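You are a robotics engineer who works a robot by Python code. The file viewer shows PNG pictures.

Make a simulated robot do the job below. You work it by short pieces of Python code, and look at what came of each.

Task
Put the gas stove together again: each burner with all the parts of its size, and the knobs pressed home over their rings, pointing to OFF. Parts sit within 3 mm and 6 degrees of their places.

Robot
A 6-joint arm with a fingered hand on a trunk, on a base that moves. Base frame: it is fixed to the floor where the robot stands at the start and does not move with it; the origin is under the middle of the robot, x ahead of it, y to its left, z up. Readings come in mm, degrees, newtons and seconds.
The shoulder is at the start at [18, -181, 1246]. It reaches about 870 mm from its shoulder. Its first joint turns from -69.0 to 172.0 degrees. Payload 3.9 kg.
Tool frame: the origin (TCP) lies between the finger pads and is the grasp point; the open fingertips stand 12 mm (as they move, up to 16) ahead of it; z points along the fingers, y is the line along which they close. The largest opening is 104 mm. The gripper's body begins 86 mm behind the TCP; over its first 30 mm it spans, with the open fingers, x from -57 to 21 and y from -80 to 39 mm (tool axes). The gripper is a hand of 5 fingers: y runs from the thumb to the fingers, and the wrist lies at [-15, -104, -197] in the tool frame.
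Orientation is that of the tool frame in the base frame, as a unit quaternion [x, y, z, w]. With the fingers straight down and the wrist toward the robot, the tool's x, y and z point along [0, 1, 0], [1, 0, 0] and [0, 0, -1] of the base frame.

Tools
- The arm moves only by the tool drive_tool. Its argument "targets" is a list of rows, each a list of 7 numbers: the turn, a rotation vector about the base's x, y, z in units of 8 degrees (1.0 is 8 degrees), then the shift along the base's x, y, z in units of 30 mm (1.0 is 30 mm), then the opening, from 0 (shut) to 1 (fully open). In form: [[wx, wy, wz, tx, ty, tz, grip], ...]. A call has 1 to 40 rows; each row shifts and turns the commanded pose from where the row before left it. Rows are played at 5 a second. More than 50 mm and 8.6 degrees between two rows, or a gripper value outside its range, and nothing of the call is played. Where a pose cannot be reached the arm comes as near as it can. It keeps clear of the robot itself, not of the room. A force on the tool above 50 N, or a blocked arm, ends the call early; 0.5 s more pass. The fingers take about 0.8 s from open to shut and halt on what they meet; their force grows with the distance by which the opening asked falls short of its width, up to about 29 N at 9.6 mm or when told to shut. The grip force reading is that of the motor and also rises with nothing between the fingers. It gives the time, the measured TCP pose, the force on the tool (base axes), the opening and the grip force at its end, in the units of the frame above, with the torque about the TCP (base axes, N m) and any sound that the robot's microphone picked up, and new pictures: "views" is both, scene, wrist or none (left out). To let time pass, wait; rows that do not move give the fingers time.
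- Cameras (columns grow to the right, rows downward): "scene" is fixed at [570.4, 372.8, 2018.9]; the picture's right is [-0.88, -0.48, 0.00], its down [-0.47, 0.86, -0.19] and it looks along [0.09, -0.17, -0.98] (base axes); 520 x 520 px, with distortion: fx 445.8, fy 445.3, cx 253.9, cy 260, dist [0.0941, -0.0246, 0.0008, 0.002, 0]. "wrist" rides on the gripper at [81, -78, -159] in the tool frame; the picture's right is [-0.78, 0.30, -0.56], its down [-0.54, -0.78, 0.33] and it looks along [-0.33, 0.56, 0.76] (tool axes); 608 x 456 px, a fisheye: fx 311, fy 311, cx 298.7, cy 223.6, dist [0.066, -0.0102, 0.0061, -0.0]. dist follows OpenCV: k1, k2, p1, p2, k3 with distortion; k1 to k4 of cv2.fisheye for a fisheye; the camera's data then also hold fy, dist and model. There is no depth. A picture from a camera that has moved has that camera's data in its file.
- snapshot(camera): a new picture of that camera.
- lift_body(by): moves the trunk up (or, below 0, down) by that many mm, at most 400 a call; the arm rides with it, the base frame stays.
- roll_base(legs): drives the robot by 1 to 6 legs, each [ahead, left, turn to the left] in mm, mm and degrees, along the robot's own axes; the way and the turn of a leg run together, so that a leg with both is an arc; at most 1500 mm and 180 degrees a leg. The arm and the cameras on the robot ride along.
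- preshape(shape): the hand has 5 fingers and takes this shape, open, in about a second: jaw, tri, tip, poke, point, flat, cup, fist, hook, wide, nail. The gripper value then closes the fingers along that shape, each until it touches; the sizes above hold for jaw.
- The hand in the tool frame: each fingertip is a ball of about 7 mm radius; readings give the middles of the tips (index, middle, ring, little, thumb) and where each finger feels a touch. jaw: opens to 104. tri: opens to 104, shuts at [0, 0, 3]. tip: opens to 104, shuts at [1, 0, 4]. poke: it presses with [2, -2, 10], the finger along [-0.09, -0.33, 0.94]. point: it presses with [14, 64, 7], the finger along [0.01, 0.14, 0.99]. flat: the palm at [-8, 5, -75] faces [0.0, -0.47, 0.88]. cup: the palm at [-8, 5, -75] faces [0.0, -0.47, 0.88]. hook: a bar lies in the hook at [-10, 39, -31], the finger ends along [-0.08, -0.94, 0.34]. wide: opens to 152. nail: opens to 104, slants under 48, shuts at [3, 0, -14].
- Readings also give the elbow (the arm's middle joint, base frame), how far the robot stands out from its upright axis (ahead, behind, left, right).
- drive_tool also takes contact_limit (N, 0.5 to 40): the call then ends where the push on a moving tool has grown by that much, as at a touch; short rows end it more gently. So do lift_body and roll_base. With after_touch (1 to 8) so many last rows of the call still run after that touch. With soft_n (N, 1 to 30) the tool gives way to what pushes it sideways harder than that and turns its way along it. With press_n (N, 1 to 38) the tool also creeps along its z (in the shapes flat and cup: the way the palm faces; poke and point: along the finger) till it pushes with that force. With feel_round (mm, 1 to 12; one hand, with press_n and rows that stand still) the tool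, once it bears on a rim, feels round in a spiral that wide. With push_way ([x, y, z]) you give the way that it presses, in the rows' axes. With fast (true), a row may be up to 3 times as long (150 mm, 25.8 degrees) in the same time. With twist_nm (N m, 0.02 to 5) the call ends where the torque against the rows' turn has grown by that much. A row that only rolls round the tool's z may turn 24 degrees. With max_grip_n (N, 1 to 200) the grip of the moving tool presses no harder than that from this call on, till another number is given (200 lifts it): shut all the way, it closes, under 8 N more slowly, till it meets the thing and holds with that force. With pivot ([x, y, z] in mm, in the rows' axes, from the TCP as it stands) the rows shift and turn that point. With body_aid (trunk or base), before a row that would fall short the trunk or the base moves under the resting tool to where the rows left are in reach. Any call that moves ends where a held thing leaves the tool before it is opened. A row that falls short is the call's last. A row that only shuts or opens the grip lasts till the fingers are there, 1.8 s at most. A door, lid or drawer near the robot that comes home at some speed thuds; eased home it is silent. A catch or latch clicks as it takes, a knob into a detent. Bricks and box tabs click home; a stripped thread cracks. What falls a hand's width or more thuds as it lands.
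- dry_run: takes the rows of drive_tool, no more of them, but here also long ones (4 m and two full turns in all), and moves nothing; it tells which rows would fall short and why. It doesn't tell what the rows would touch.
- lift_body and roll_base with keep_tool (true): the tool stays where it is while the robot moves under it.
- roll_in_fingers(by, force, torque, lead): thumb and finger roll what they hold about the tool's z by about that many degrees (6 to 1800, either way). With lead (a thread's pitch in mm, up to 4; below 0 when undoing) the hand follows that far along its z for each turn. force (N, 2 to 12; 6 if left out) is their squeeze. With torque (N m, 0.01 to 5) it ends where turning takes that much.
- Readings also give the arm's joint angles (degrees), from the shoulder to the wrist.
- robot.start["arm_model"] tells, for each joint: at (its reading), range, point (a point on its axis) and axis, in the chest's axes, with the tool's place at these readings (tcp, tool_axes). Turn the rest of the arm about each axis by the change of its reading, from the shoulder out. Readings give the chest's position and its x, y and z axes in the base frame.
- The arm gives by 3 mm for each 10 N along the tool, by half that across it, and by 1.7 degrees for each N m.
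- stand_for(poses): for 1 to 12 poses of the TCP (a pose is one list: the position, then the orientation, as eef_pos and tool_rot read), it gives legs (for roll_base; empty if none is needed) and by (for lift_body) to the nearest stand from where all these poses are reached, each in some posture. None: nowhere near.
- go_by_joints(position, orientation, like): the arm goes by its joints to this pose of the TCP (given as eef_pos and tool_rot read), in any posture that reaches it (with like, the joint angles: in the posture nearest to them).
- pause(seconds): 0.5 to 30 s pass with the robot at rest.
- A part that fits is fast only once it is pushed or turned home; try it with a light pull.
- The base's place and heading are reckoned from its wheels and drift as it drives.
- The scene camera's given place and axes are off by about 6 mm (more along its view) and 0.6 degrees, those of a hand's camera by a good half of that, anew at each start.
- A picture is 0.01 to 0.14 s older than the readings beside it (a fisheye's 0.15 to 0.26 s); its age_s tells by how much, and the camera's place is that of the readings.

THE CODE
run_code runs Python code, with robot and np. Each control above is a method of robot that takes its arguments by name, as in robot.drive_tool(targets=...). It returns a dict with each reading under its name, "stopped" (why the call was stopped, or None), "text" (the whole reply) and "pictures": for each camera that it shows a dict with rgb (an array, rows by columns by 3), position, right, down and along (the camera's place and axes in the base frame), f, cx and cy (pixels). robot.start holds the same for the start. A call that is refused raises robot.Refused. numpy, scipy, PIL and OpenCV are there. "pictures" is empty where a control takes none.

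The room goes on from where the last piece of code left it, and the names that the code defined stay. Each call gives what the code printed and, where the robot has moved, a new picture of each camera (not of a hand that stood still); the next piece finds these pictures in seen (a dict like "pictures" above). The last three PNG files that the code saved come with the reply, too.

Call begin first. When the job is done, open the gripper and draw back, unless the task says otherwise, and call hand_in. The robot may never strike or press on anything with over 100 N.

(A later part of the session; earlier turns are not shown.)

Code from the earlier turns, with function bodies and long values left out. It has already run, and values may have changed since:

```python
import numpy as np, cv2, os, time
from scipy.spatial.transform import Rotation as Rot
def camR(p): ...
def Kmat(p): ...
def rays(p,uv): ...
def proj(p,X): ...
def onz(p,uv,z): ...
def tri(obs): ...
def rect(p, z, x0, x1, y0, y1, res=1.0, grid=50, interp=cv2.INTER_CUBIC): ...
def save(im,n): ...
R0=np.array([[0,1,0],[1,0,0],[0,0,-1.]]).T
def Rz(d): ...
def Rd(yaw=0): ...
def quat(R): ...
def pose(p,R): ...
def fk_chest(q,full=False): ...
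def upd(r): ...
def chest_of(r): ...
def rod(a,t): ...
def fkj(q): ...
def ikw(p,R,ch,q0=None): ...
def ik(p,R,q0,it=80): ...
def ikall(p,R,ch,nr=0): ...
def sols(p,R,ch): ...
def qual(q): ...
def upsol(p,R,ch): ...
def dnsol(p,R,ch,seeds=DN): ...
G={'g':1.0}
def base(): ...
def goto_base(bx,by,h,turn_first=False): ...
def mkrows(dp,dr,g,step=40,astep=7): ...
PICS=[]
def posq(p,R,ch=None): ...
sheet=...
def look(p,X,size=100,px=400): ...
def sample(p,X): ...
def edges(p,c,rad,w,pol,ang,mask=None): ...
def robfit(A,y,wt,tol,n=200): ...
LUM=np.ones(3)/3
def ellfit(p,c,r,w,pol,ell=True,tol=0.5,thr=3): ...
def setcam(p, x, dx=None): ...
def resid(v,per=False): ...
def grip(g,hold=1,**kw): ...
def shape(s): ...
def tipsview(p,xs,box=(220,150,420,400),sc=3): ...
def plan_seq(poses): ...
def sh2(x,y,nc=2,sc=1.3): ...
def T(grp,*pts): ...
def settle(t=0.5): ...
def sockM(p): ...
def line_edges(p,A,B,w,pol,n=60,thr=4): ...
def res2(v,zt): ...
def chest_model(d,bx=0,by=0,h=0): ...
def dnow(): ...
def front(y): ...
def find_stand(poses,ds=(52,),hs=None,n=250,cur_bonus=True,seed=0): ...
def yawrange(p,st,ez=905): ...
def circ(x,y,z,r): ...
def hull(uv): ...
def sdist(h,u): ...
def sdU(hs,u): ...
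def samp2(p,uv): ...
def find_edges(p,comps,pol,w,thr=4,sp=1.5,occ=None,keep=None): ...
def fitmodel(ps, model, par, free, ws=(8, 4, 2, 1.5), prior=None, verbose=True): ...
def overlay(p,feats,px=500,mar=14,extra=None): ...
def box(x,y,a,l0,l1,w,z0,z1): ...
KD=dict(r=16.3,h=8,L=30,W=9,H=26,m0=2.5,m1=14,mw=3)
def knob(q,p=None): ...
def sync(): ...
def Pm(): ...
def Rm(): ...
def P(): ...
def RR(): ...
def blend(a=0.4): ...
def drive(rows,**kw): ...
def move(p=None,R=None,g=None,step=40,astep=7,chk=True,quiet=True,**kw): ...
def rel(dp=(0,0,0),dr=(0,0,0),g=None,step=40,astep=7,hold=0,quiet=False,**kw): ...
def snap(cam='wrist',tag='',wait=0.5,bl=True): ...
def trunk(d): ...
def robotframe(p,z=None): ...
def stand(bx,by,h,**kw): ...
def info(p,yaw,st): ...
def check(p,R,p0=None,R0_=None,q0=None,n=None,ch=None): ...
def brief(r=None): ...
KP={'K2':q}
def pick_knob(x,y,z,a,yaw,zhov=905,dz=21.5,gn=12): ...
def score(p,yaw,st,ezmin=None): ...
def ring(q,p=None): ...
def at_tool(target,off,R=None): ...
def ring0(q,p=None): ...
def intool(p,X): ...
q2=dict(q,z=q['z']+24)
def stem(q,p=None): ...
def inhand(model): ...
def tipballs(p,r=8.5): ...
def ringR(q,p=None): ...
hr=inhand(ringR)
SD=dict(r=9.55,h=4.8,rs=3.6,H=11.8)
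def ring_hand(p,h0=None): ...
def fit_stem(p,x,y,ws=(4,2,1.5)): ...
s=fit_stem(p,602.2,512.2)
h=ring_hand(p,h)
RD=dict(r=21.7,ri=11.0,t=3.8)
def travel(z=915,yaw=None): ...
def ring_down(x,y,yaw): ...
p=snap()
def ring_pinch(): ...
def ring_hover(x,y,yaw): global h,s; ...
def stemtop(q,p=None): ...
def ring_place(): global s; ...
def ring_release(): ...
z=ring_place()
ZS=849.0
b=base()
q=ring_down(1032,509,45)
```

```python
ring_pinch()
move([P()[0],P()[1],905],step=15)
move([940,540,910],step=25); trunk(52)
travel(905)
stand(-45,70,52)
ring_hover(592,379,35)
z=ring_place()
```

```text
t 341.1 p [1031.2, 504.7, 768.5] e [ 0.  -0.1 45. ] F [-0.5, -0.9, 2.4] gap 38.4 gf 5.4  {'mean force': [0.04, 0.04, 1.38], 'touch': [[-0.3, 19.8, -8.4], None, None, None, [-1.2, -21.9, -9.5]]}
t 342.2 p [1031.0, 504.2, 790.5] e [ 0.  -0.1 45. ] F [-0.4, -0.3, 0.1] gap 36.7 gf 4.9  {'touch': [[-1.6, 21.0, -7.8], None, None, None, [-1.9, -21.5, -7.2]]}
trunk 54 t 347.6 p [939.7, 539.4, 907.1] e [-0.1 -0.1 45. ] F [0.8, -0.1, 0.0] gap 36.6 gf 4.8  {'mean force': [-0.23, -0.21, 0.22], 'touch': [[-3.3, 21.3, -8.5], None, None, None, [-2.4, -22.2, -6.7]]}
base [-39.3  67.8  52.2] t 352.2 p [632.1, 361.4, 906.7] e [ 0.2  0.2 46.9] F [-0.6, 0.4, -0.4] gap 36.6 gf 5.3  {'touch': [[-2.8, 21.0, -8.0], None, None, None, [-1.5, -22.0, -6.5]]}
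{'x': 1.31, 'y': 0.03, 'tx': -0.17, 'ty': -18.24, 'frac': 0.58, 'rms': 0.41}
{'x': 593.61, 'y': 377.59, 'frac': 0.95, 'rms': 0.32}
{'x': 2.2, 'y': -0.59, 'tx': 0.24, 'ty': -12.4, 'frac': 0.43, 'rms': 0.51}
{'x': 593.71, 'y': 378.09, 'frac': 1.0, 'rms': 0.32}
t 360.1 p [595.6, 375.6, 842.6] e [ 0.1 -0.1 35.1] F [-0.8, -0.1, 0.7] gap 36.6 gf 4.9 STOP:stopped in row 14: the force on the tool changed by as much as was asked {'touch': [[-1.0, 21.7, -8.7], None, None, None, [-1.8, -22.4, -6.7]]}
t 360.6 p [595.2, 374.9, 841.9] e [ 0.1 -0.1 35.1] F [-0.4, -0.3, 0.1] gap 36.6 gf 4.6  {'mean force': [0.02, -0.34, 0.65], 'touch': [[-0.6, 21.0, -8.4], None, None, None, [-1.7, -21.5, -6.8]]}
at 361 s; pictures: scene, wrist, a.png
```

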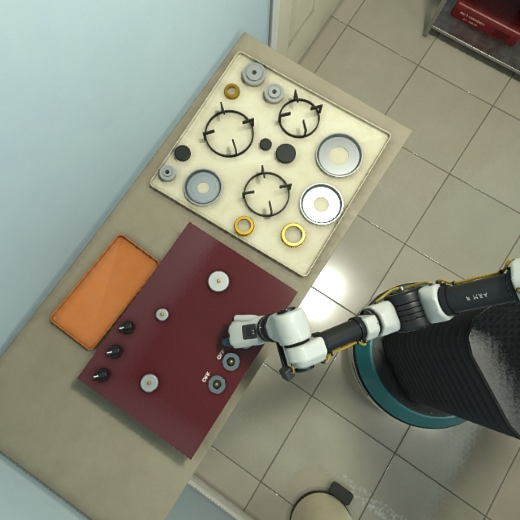

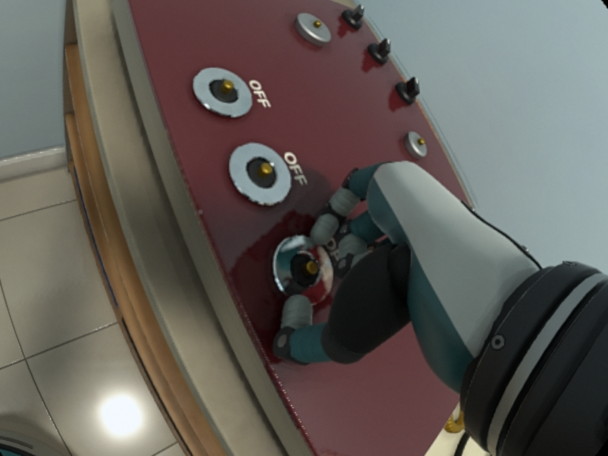

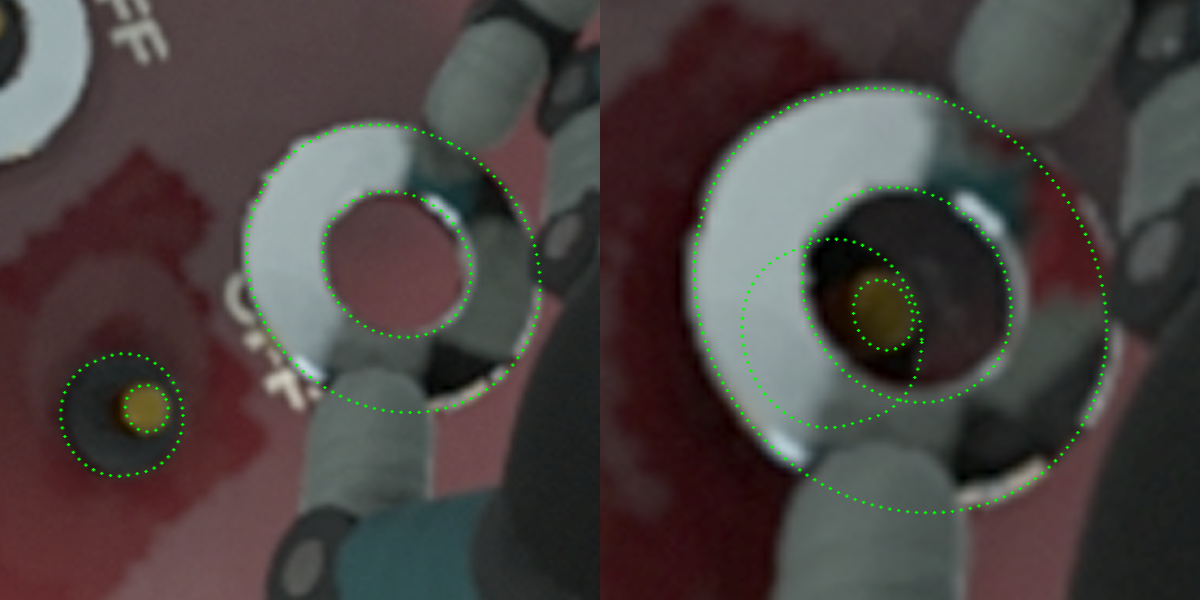

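```python
ring_release()
move([680,440,880],-10); pa=snap()
move([600,400,880],70); pb=snap()
save(sheet([look(pp,[x,y,851],60,400) for pp in (pa,pb) for x,y in [(603.5,510),(598.6,444),(593.7,378)]],3),'b.png')
```

```text
t 361.9 p [595.1, 375.1, 841.9] e [ 0.1 -0.1 35.1] F [0.0, -0.1, -0.1] gap 48.9 gf 0.0  {'mean force': [-0.05, -0.09, 0.35]}
t 363.4 p [594.1, 375.5, 871.9] e [ 0.1 -0.1 35.1] F [0.3, 0.0, -0.7] gap 48.9 gf 0.1  
{'x': 593.63, 'y': 377.82, 'frac': 0.6, 'rms': 0.54}
{'x': 593.73, 'y': 377.0, 'frac': 1.0, 'rms': 0.15}
Traceback (most recent call last):
  File "code64", line 3, in <module>
    move([680,440,880],-10); pa=snap()
    ~~~~^^^^^^^^^^^^^^^^^^^
  File "code33", line 26, in move
    if not ok: raise RuntimeError('path not ok %s %s'%(info,q))
               ^^^^^^^^^^^^^^^^^^^^^^^^^^^^^^^^^^^^^^^^^^^^^^^^
RuntimeError: path not ok (7, 8, np.float64(51.58317676114013)) [ 79.65   3.34   0.     2.   -33.2  -57.78  65.49]
at 365 s; pictures: scene, wrist, a.png
```

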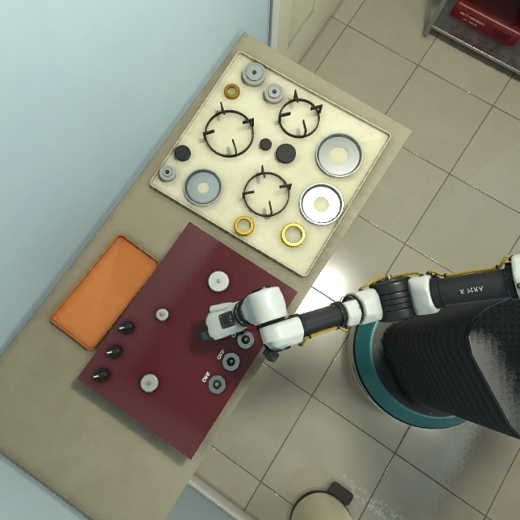

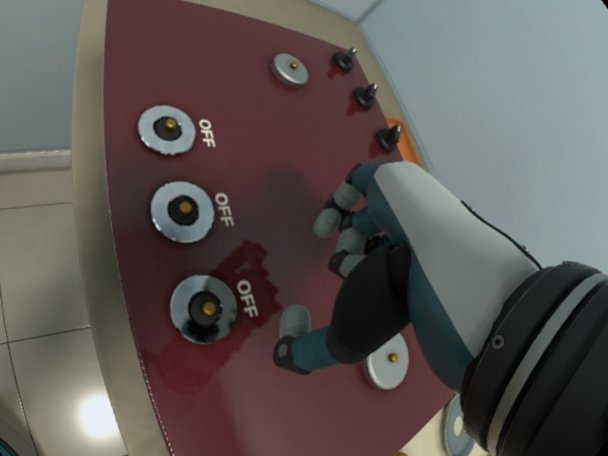

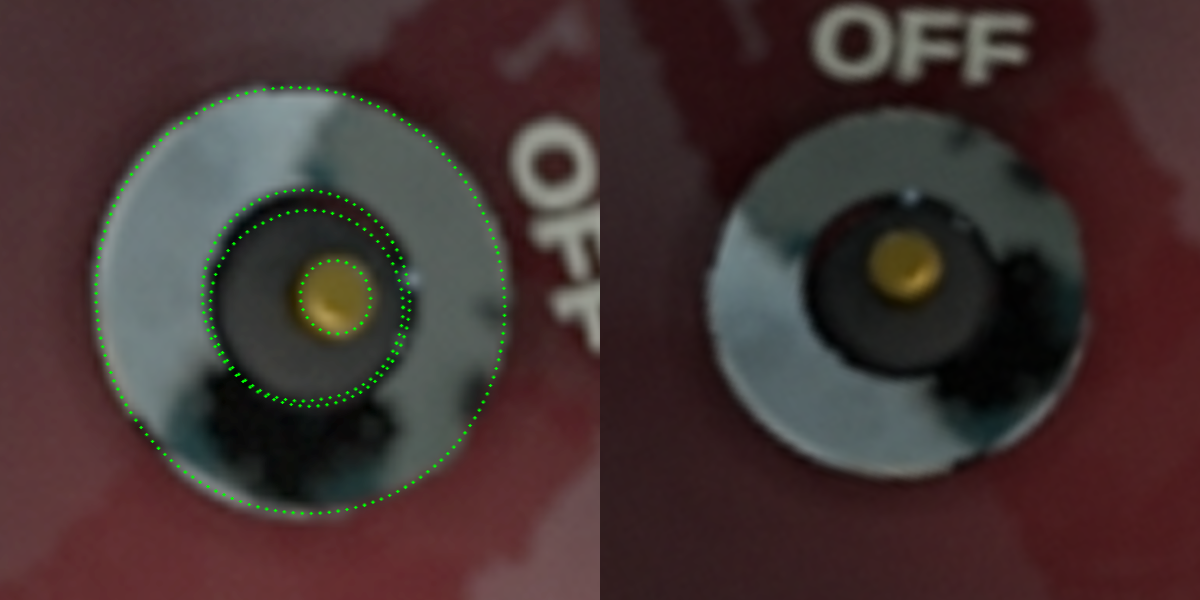

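```python
travel(925)
shape('tri'); grip(0.33)
for n in KP: print(n,find_stand([([KP[n]['x'],KP[n]['y'],868],132),([KP[n]['x'],KP[n]['y'],915],132)],hs=[68]))
for x,y in [(603.5,510),(598.6,444),(593.7,378)]: print(find_stand([([x,y,870],86),([x,y,915],86)],hs=[68]))
```

```text
t 367.9 p [635.5, 361.1, 924.4] e [ 0.   0.  47.1] F [-0.4, -0.6, -0.6] gap 96.5 gf 0.0  
t 370.3 p [635.6, 361.1, 924.4] e [ 0.   0.  47.1] F [0.3, 0.5, 0.1] gap 35.3 gf 0.1  {'mean force': [0.1, -0.08, -0.06]}
K2 (array([215., 385.,  68.,  52.]), 40)
K3 (array([211., 337.,  68.,  52.]), 40)
K1 (array([207., 281.,  68.,  52.]), 36)
(array([122., -20.,  68.,  52.]), 100)
(array([117., -86.,  68.,  52.]), 100)
(array([ 112., -152.,   68.,   52.]), 100)
at 370 s; pictures: scene, wrist
```

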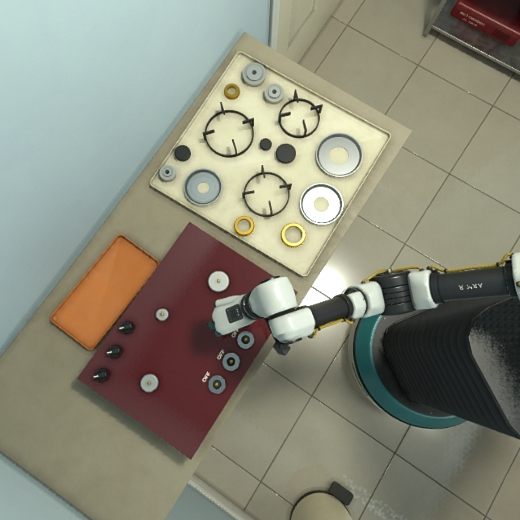

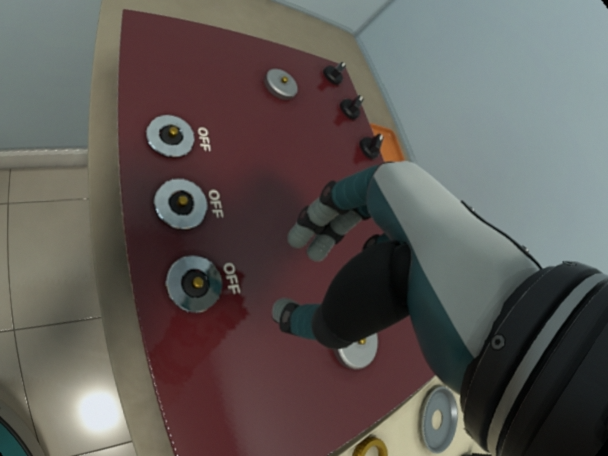

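```python
def wallclear(p): return min(1088+0.0725*p[1]-p[0], 975-0.0725*p[0]-p[1])
def stand(bx,by,h,turn_first=False):
    b=base(); l=Rz(-b[2])@(P()-[b[0],b[1],0])
    hs=np.linspace(b[2],h,6); o=[b[0],b[1],0] if turn_first else [bx,by,0]
    pts=[Rz(a)@l+o for a in hs]+[Rz(h)@l+[bx,by,0]]
    c=min(wallclear(p) for p in pts)
    assert c>130, ('wall',c); assert P()[2]>900 and bx<=front(by)-298
    r=goto_base(bx,by,h,turn_first)
    if r is not None:
        if r['stopped']: sync(); raise RuntimeError('base stopped')
        settle(); sync()
def travel(z=915,yaw=None,at=(600,-420)):
    b=base(); 
    if P()[2]<z-3: move([P()[0],P()[1],z],step=20)
    move(robotframe([at[0],at[1],z]),b[2]-5 if yaw is None else yaw,step=30,astep=6)
travel(925,60,(540,-470))
stand(203,272,72,turn_first=True)
b=base(); print(info([876,503,869],132,[*b,52]),info([876,503,915],132,[*b,52]))
move([876,503,925],90); p0=snap()
def knobR(q,p=None):
    f=knob(q); f[0]['pol']=[1,-.7,0]; f[0]['thr']=2.5; f[1]['thr']=15; return f
q=fitmodel(p0,knobR,dict(KD,x=877,y=503,z=ZS,a=43),['x','y','a'],ws=(8,4,2))
move([q['x'],q['y'],905],q['a']+90); p=snap()
q2=fitmodel(p,knobR,q,['x','y','a'],ws=(4,2))
save(sheet([overlay(p0,knobR(q),600,20),overlay(p,knobR(q2),600,20)]),'a.png')
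```

```text
base [206.2 276.7  72.2] t 376.0 p [818.3, 647.7, 924.4] e [-0.1  0.2 79.8] F [-0.2, 0.7, 0.5] gap 35.3 gf 0.1  
((18, 44), [692, 262, 1063]) ((16, 44), [699, 254, 1081])
Traceback (most recent call last):
  File "code66", line 20, in <module>
    move([876,503,925],90); p0=snap()
    ~~~~^^^^^^^^^^^^^^^^^^
  File "code33", line 26, in move
    if not ok: raise RuntimeError('path not ok %s %s'%(info,q))
               ^^^^^^^^^^^^^^^^^^^^^^^^^^^^^^^^^^^^^^^^^^^^^^^^
RuntimeError: path not ok (4, 5, np.float64(17.656651499027713)) [ -6.11  89.37   0.    93.03  98.31 -44.14 -16.83]
at 377 s; pictures: scene, wrist
```

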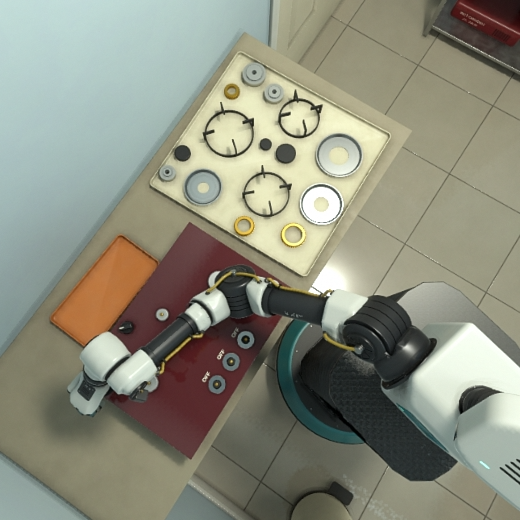

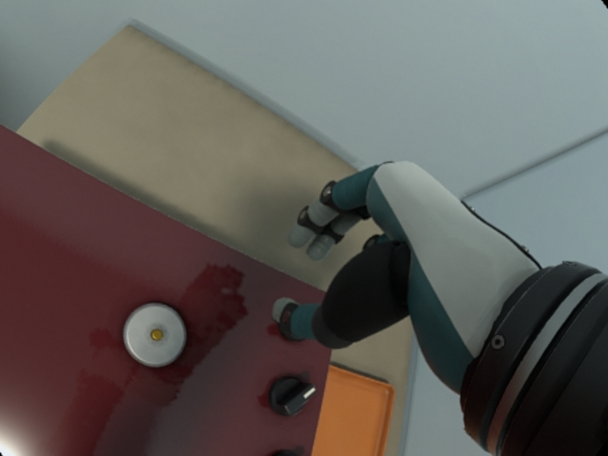

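```python
for h in (66,72,78):
  for by in (150,200,240,276):
    st=[front(by)-305,by,h,52]
    print(h,by,[ (lambda o:o and o[0])(info([876,503,z],y,st)) for z,y in [(869,132),(915,132),(915,110),(915,90)]], score([876,503,915],132,st))
```

```text
66 150 [None, None, (23, 34), (30, 69)] -50
66 200 [None, None, (20, 57), (31, 74)] -50
66 240 [(12, 30), (7, 38), (22, 62), (36, 66)] 25.587638567410444
66 276 [(11, 45), (7, 49), (27, 58), (46, 48)] 27.491997835331233
72 150 [None, None, (23, 45), (33, 66)] -50
72 200 [(15, 14), (9, 28), (26, 54), (41, 56)] 28.05948790839838
72 240 [(14, 39), (11, 43), (33, 48), (56, 28)] 38.86772471080822
72 276 [(18, 44), (15, 44), (46, 29), None] -50
78 150 [None, None, (28, 46), (44, 50)] -50
78 200 [(16, 29), (13, 34), (39, 38), None] -50
78 240 [(22, 37), (20, 36), None, None] -50
78 276 [(31, 33), (31, 24), None, None] -50
at 377 s; pictures: none, as the robot has not moved
```

```python
seq=[([850,570,920],110),([876,503,905],132)]
if plan_seq(seq):
    move(*seq[0]); p0=snap()
    def knobR(q,p=None):
        f=knob(q); f[0]['pol']=[1,-.7,0]; f[0]['thr']=2.5; f[1]['thr']=15; return f
    move(*seq[1]); p=snap()
    q2=fitmodel(p,knobR,dict(KD,x=877,y=503,z=ZS,a=43),['x','y','a'],ws=(8,4,2))
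    q3=fitmodel(p,knobR,dict(KD,x=871,y=567,z=ZS,a=43),['x','y','a'],ws=(8,4,2))
    save(sheet([overlay(p,knobR(q3),600,20),overlay(p,knobR(q2),600,20)]),'a.png')
```

```text
[850, 570, 920] 110 True (33, 54, 93) [ 27.  63.   0.  80.  86. -82. -44.]
[876, 503, 905] 132 True (16, 44, 146) [ 33.  63.   0.  64.  91. -99. -76.]
{'x': 876.79, 'y': 503.41, 'a': 44.26, 'frac': 0.77, 'rms': 0.37}
{'x': 870.21, 'y': 567.85, 'a': 43.89, 'frac': 0.73, 'rms': 0.41}
at 381 s; pictures: scene, wrist, a.png
```

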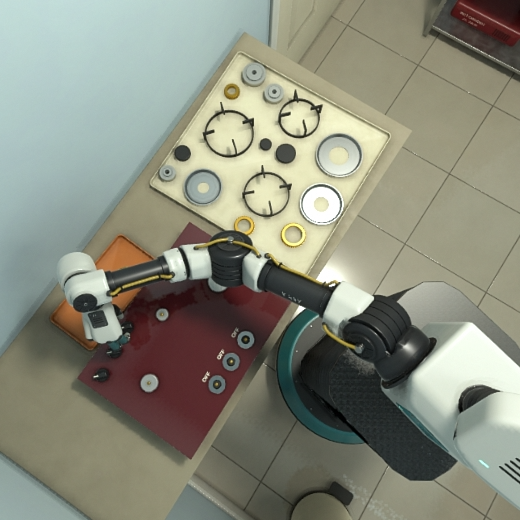

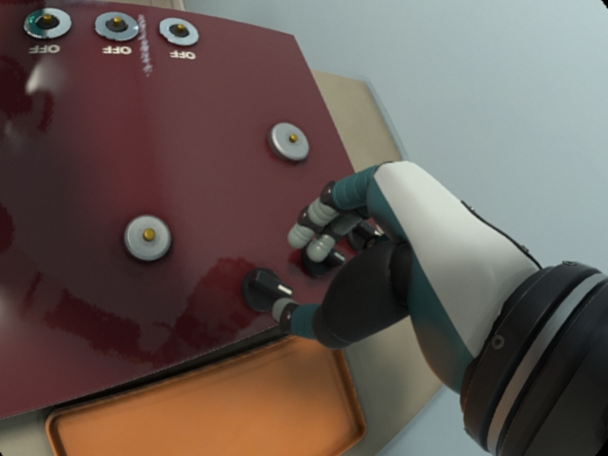

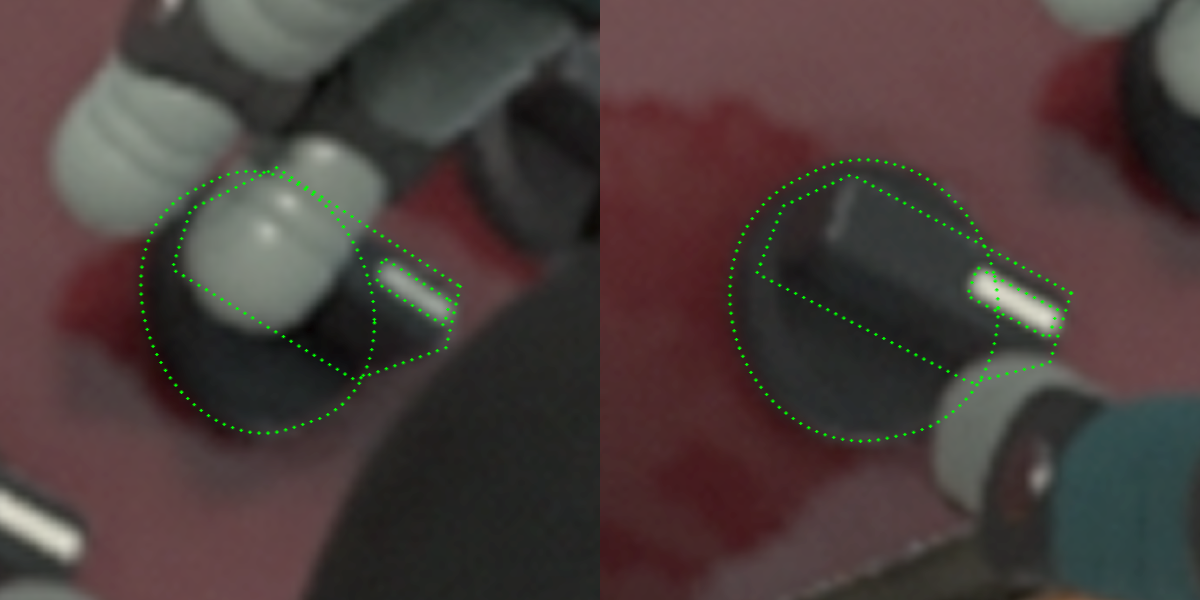

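```python
def knob_grab(q):
    move([q['x'],q['y'],ZS+30],q['a']+86.5,step=12)
    r=move([q['x'],q['y'],ZS+20.5],step=3,contact_limit=3,quiet=False)
    r=grip(0.0,max_grip_n=15); assert r['finger_gap']>2; settle(); zg=Pm()[2]; brief()
    rel([0,0,36],step=8); return zg
zg=knob_grab(q2)
hk=inhand(knobR)
def knob_hand(p,h0):
    h=fitmodel(p,hk,h0,['x','y','a'],ws=(3,2,1.5)); return h
p=snap(); h=knob_hand(p,dict(KD,x=0,y=-1,z=zg-ZS,a=-86)); save(overlay(p,hk(h,p),800,20),'a.png')
```

```text
t 383.5 p [875.9, 504.0, 870.4] e [  0.2  -0.3 131. ] F [-0.4, -0.7, 0.0] gap 35.3 gf 0.1  
t 385.4 p [875.6, 504.1, 870.0] e [  0.2  -0.3 131. ] F [-0.3, 1.1, 0.2] gap 5.6 gf 14.6  {'mean force': [0.18, 0.12, 0.27], 'touch': [[8.7, 3.5, 4.2], [-7.5, 4.2, 2.7], None, None, [-0.4, -6.3, 3.2]]}
t 385.9 p [875.6, 504.1, 870.0] e [  0.2  -0.3 131. ] F [0.1, 0.6, 0.3] gap 5.6 gf 15.1  {'mean force': [0.01, -0.11, 0.51], 'touch': [[8.8, 3.9, 2.9], [-9.5, 4.0, 3.9], None, None, [0.3, -6.3, 2.6]]}
t 387.4 p [875.8, 502.6, 907.5] e [  0.2  -0.3 131. ] F [0.5, 0.3, 0.6] gap 5.6 gf 14.9  {'touch': [[9.0, 4.5, 4.1], [-8.7, 3.6, 4.1], None, None, [0.3, -6.3, 3.1]]}
{'x': -0.19, 'y': -1.22, 'a': -84.89, 'frac': 0.26, 'rms': 0.29}
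at 388 s; pictures: scene, wrist, a.png
```

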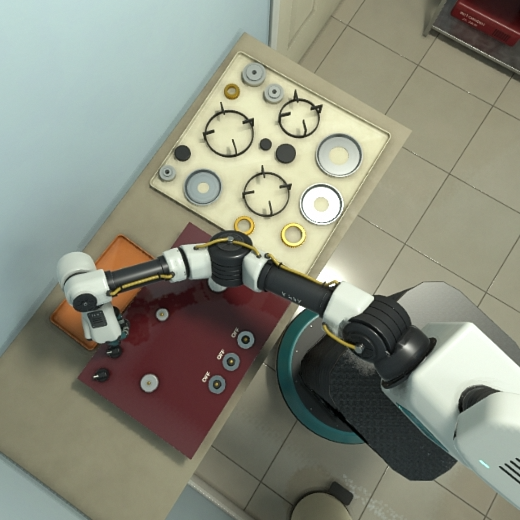

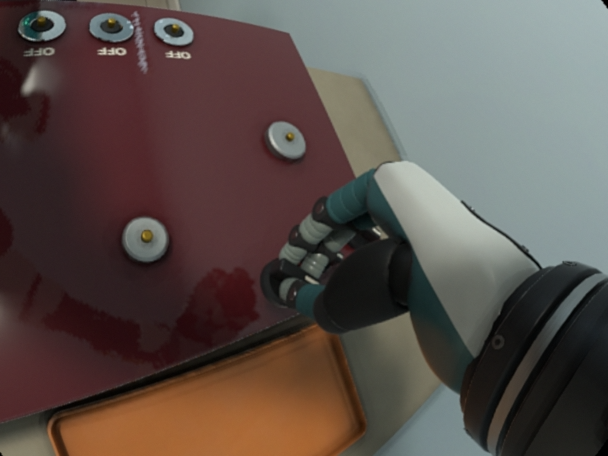

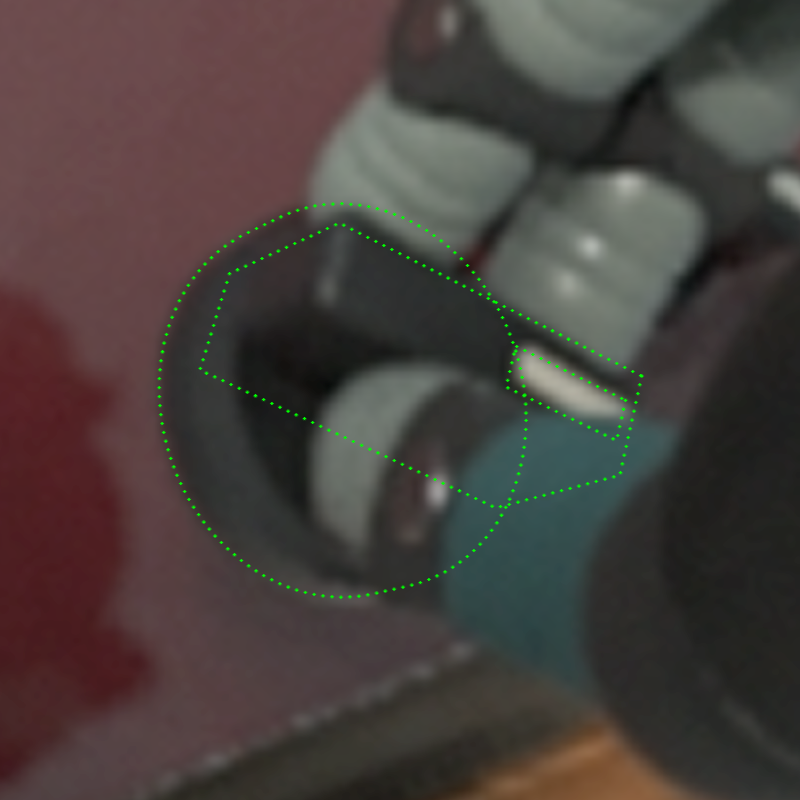

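```python
def leave_regrasp():
    b=base(); move(robotframe([500,-500,920]),b[2]+38); travel(920,b[2]+12,(580,-430))
leave_regrasp()
st,sc=find_stand([([603,511,872],86),([603,511,915],86),([660,480,900],86)],hs=[72]); print(st,sc)
stand(*st[:3])
def fin_edge(q,p=None):
    x,y,z,a=q['x'],q['y'],q['z'],q['a']
    return [dict(c=[box(x,y,a,-q['L']/2,q['L']/2,q['W'],z+q['H']-0.3,z+q['H']-0.29)],pol=LUM,thr=5,keep=lambda U,N:N[:,1]<-0.8)]
def knobH(q,p=None):
    f=knobR(q); f[0]['keep']=lambda U,N:N[:,0]<-0.2
    return f+fin_edge(q)
def inhand(model,tips=True):
    def m(q,p):
        fs=model(dict(q,x=0,y=0,z=0),p)
        Rt=Rot.from_euler('xy',[q.get('tx',0),q.get('ty',0)],degrees=True).as_matrix()@R0.T
        tr=lambda c:(c@Rt.T+[q['x'],q['y'],q['z']])@p['R'].T+p['tcp']
        out=[]
        for f in fs:
            g=dict(f); g['c']=[tr(c) for c in f['c']]; g['occ']=[tr(c) for c in f.get('occ') or []]+(tipballs(p) if tips is True else tipballs(p)[4:] if tips=='thumb' else []); out.append(g)
        return out
    return m
hk=inhand(knobH,'thumb')
move([650,490,900],86,step=25); p=snap(); h=knob_hand(p,h)
s=fitmodel(p,stemtop,dict(SD,rs=3.8,x=603,y=511,z=ZS),['x','y'],ws=(10,5,2))
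sB=fitmodel(p,stemtop,dict(s,x=s['x']-4.8,y=s['y']-66),['x','y'],ws=(4,2)); sC=fitmodel(p,stemtop,dict(s,x=s['x']-9.6,y=s['y']-132),['x','y'],ws=(4,2))
print(np.degrees(np.arctan2(s['y']-sC['y'],s['x']-sC['x']))-90)
save(sheet([overlay(p,hk(h,p),700,20),overlay(p,stem(s),700,30)]),'a.png')
save(rect(p,ZS,540,680,340,560,0.25,20),'b.png')
```

```text
[146. -38.  72.  52.] 100
base [142.3 -40.6  72.3] t 394.2 p [731.6, 378.7, 919.7] e [-0.   0.2 83.9] F [-0.5, 0.7, -0.3] gap 4.1 gf 15.5  {'touch': [[9.5, 3.3, 3.9], [-9.7, 3.3, 4.2], None, None, [-0.4, -6.0, 2.6]]}
{'x': -0.35, 'y': -1.29, 'a': -90.36, 'frac': 0.32, 'rms': 0.32}
{'x': 602.39, 'y': 509.27, 'frac': 1.0, 'rms': 0.22}
{'x': 598.17, 'y': 443.74, 'frac': 1.0, 'rms': 0.13}
{'x': 593.9, 'y': 378.17, 'frac': 1.0, 'rms': 0.08}
-3.7060020381953933
at 397 s; pictures: scene, wrist, a.png, b.png
```

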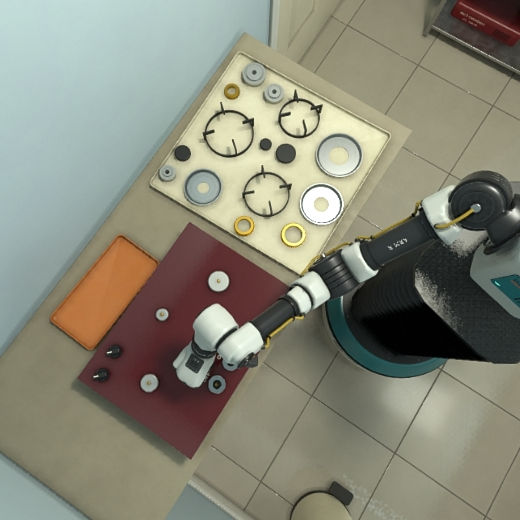

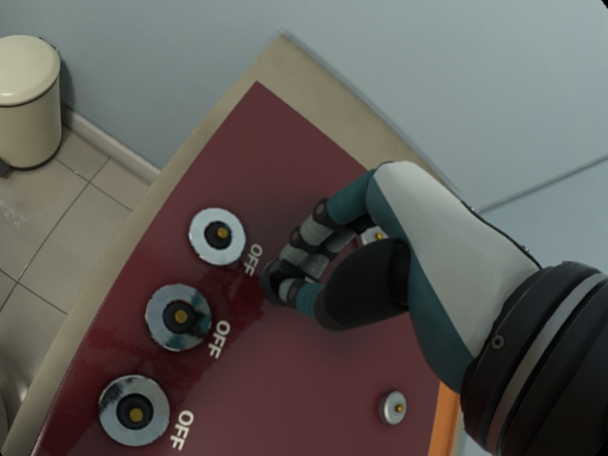

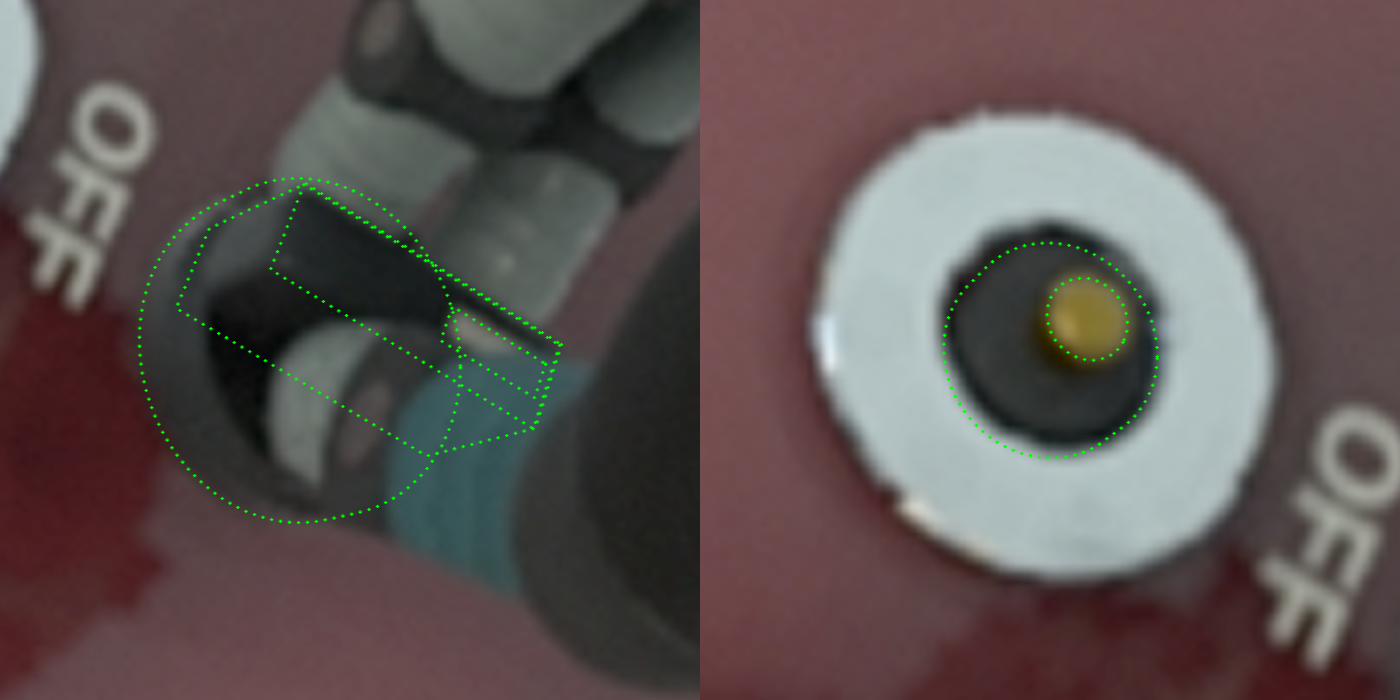

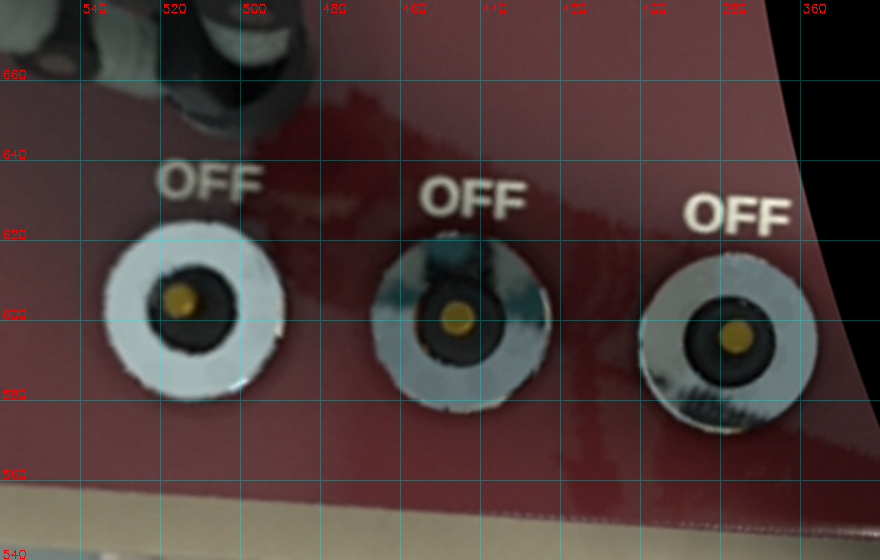

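```python
def knob_over(x,y,OFFA):
    global h,s
    yaw=OFFA-h['a']
    off=np.array([h['x'],h['y'],h['z']])
    move(at_tool([x,y,ZS+11.8+36],off,Rd(yaw)),yaw,step=20); p=snap()
    h=knob_hand(p,h); s=fitmodel(p,stemtop,dict(SD,rs=3.8,x=x,y=y,z=ZS),['x','y'],ws=(4,2))
    save(overlay(p,hk(h,p)+stem(s),800,20),'a.png')
    assert s['frac']>0.6
    off=np.array([h['x'],h['y'],h['z']])
    move(at_tool([s['x'],s['y'],ZS+11.8+3],off),step=8)
    r=rel([0,0,-12],step=0.7,contact_limit=3); settle(); brief(); print('knob bottom above stove',Pm()[2]-h['z']-ZS)
knob_over(s['x'],s['y'],-3.8)
```

```text
{'x': -0.49, 'y': -1.15, 'a': -90.76, 'frac': 0.31, 'rms': 0.35}
{'x': 602.07, 'y': 509.71, 'frac': 1.0, 'rms': 0.27}
t 404.5 p [602.7, 511.7, 875.6] e [-0.1 -0.  86.2] F [-0.8, -1.0, 1.0] gap 4.4 gf 15.1 STOP:stopped in row 18: the force on the tool changed by as much as was asked {'touch': [[9.5, 4.8, 4.3], [-8.9, 3.0, 4.5], None, None, [0.2, -7.3, 3.5]], 'heard': 'snap'}
t 405.0 p [602.5, 511.6, 875.6] e [-0.1 -0.  86.2] F [-0.5, 0.9, 1.7] gap 4.5 gf 15.4  {'mean force': [-1.02, 0.49, 1.76], 'touch': [[7.6, 3.7, 3.5], [-9.3, 2.9, 4.1], None, None, [-0.2, -6.1, 2.9]]}
knob bottom above stove 5.600000000000023
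at 405 s; pictures: scene, wrist, a.png
```

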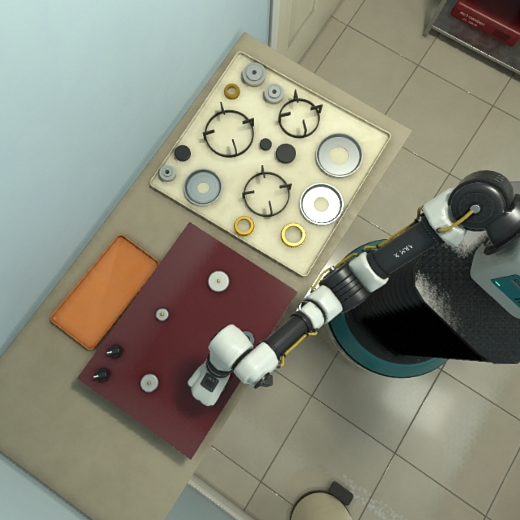

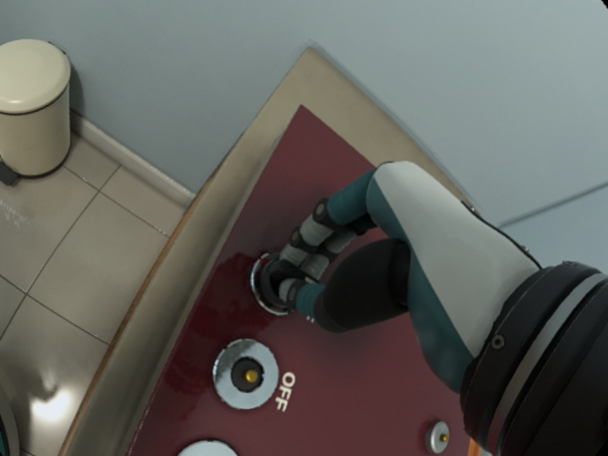

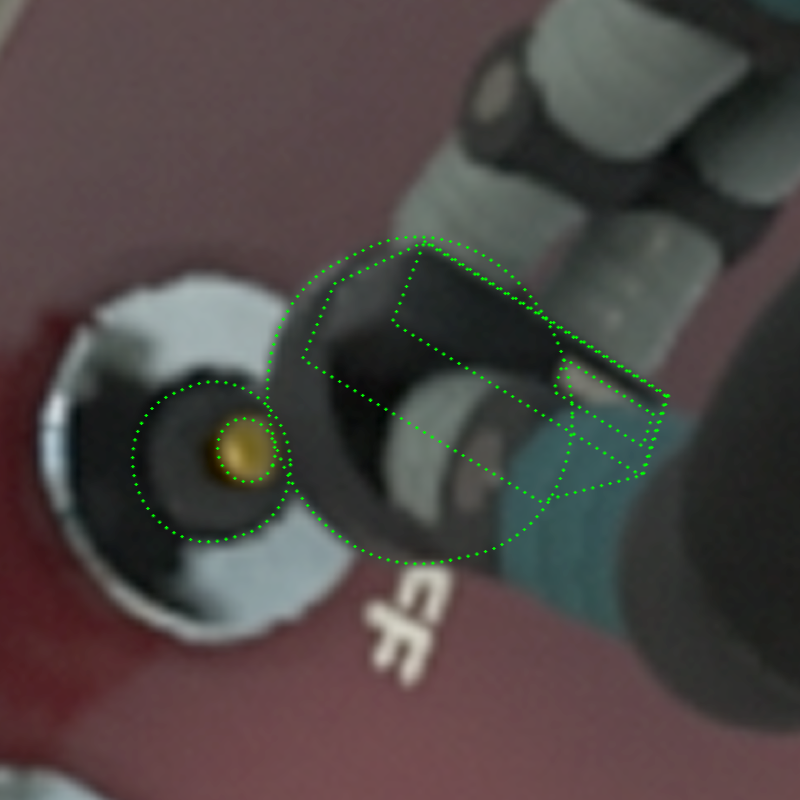

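```python
def knob_home():
    z0=Pm()[2]
    r=drive([[0,0,0,0,0,0,0.0]]*8,press_n=12); brief()
    move([P()[0],P()[1],z0+0.3],step=1); settle(); brief()
    r=rel([0,0,6],step=0.5,contact_limit=3); settle(); brief()
    return r
r=knob_home()
def knob_leave(x,y):
    grip(0.25); rel([0,0,32],step=8)
    move([x+60,y+20,915],70); pa=snap()
    return pa
def knobF(q,p=None):
    f=knob(q); f[0]['pol']=None; f[0]['thr']=4; f[1]['thr']=15; return f
pa=knob_leave(s['x'],s['y'])
k=fitmodel(pa,knobF,dict(KD,x=s['x'],y=s['y'],z=ZS+5,a=-4),['x','y','a'],ws=(3,2))
save(overlay(pa,knobF(k),800,30),'a.png')
```

```text
t 406.8 p [603.1, 511.0, 874.0] e [ 0.  -0.3 86.7] F [-0.5, -1.8, 10.4] gap 4.9 gf 15.7  {'mean force': [-0.92, -0.72, 9.3], 'touch': [[8.2, 3.3, 4.3], [-9.3, 2.7, 2.6], None, None, [-0.3, -6.9, 2.8]]}
t 407.9 p [603.2, 511.0, 874.0] e [ 0.1 -0.3 86.7] F [-1.7, 0.0, 10.1] gap 5.0 gf 15.0  {'mean force': [-1.04, -0.34, 9.83], 'touch': [[7.6, 2.7, 4.2], [-8.4, 3.7, 2.8], None, None, [0.5, -6.9, 3.1]]}
t 410.5 p [601.9, 511.3, 875.4] e [ 0.  -0.2 86.8] F [0.9, 2.3, 1.6] gap 4.8 gf 15.3  {'touch': [[7.8, 3.4, 4.0], [-8.5, 3.5, 4.6], None, None, [-0.1, -6.4, 2.7]]}
t 411.0 p [601.9, 511.2, 875.4] e [ 0.  -0.2 86.8] F [1.1, 2.5, 2.5] gap 4.8 gf 15.1  {'mean force': [1.37, 2.88, 2.34], 'touch': [[7.3, 4.6, 4.1], [-9.8, 3.4, 4.0], None, None, [0.8, -7.5, 2.3]]}
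t 412.4 p [602.9, 510.9, 873.6] e [ 0.1 -0.1 86.8] F [-0.5, -0.4, 0.7] gap 28.1 gf 0.1  {'mean force': [0.47, 1.13, 0.96]}
t 413.7 p [602.4, 510.0, 907.0] e [ 0.  -0.1 86.8] F [0.2, -0.9, -0.3] gap 28.0 gf 0.0  
  (est reset: reading off by [-1.07 -1.11 -5.4 ] [-0.34  0.06 -0.15] )
{'x': 603.57, 'y': 509.73, 'a': -4.61, 'frac': 0.45, 'rms': 0.44}
at 415 s; pictures: scene, wrist, a.png
```

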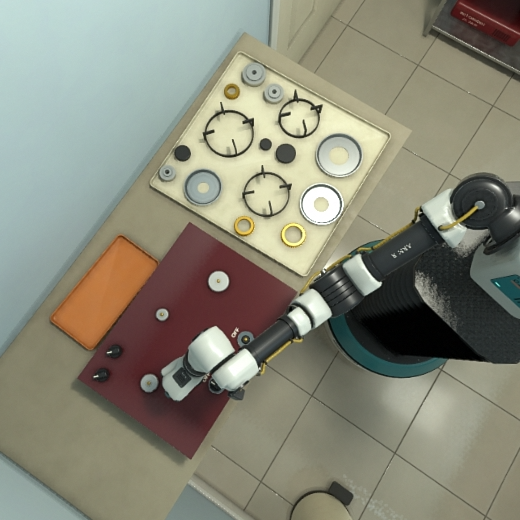

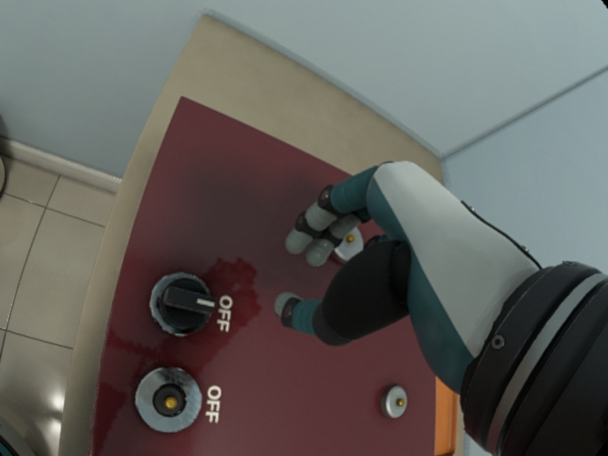

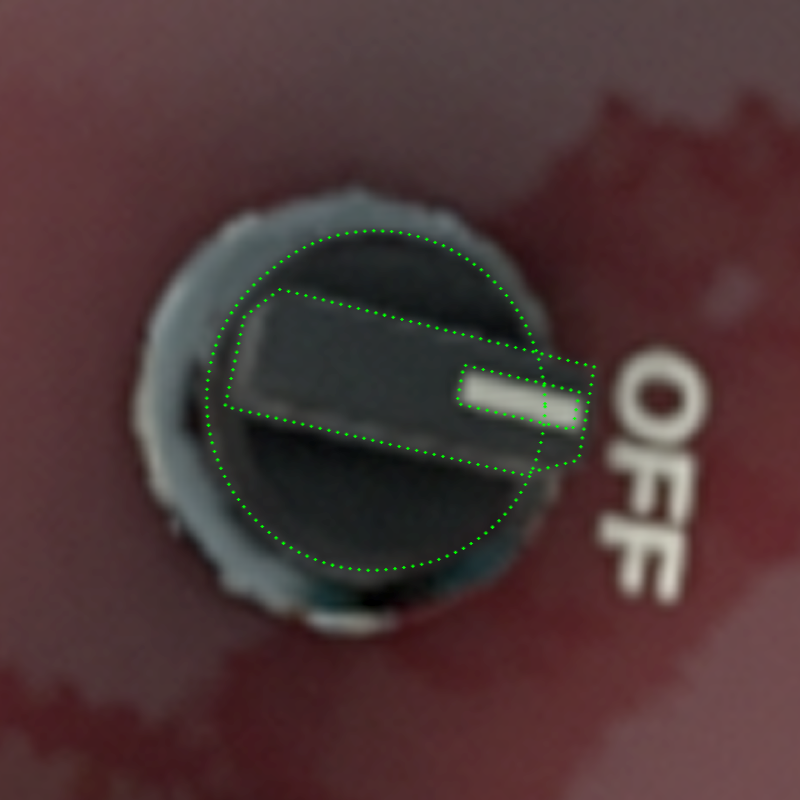

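```python
def knob_fetch(x,y,bx,by):
    global h,zg
    grip(0.33); b=base()
    travel(922,b[2]+30,(530,-470))
    stand(bx,by,72)
    move([x,y,905],131); p=snap()
    q=fitmodel(p,knobR,dict(KD,x=x,y=y,z=ZS,a=43),['x','y','a'],ws=(8,4,2))
    o=overlay(p,knobR(q),600,20); save(o,'a.png'); assert q['frac']>0.55
    zg=knob_grab(q)
    p=snap(); h=knob_hand(p,dict(KD,x=0,y=-1,z=zg-ZS,a=-90)); save(sheet([o,overlay(p,hk(h,p),600,20)]),'a.png')
knob_fetch(870,568,208,325)
```

```text
t 415.9 p [660.8, 528.5, 909.5] e [-0.1  0.3 69.9] F [-0.3, 0.4, -0.5] gap 35.3 gf 0.1  {'mean force': [-0.13, 0.01, -0.25]}
base [207.9 326.7  72.3] t 421.7 p [815.7, 691.5, 922.3] e [  0.    0.  102.5] F [0.5, -0.2, -0.1] gap 35.6 gf 0.1  
{'x': 868.39, 'y': 568.77, 'a': 42.58, 'frac': 0.86, 'rms': 0.35}
t 426.8 p [868.5, 569.3, 870.2] e [ -0.   -0.1 129.2] F [-1.0, -0.5, 1.1] gap 35.6 gf 0.1  
t 428.6 p [868.6, 569.1, 870.5] e [ -0.   -0.1 129.2] F [1.0, 0.0, 1.2] gap 4.1 gf 15.0  {'mean force': [-0.12, -0.03, 0.41], 'touch': [[8.1, 1.8, 4.9], [-8.8, 4.1, 4.5], None, None, [0.3, -7.3, 3.4]]}
t 429.1 p [868.4, 569.2, 870.3] e [ -0.   -0.1 129.2] F [0.0, -0.7, 0.4] gap 3.7 gf 15.9  {'mean force': [-0.37, -0.02, 0.42], 'touch': [[9.4, 0.5, 5.1], [-9.1, 4.0, 3.0], None, None, [0.1, -7.5, 2.9]]}
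t 430.5 p [868.1, 568.3, 906.7] e [ -0.1   0.  129.2] F [0.0, -1.1, -0.3] gap 2.9 gf 14.8  {'touch': [[9.6, 0.8, 4.2], [-9.5, 3.8, 3.3], None, None, [-0.1, -7.7, 2.6]]}
{'x': -0.62, 'y': -1.48, 'a': -80.02, 'frac': 0.35, 'rms': 0.39}
at 431 s; pictures: scene, wrist, a.png
```

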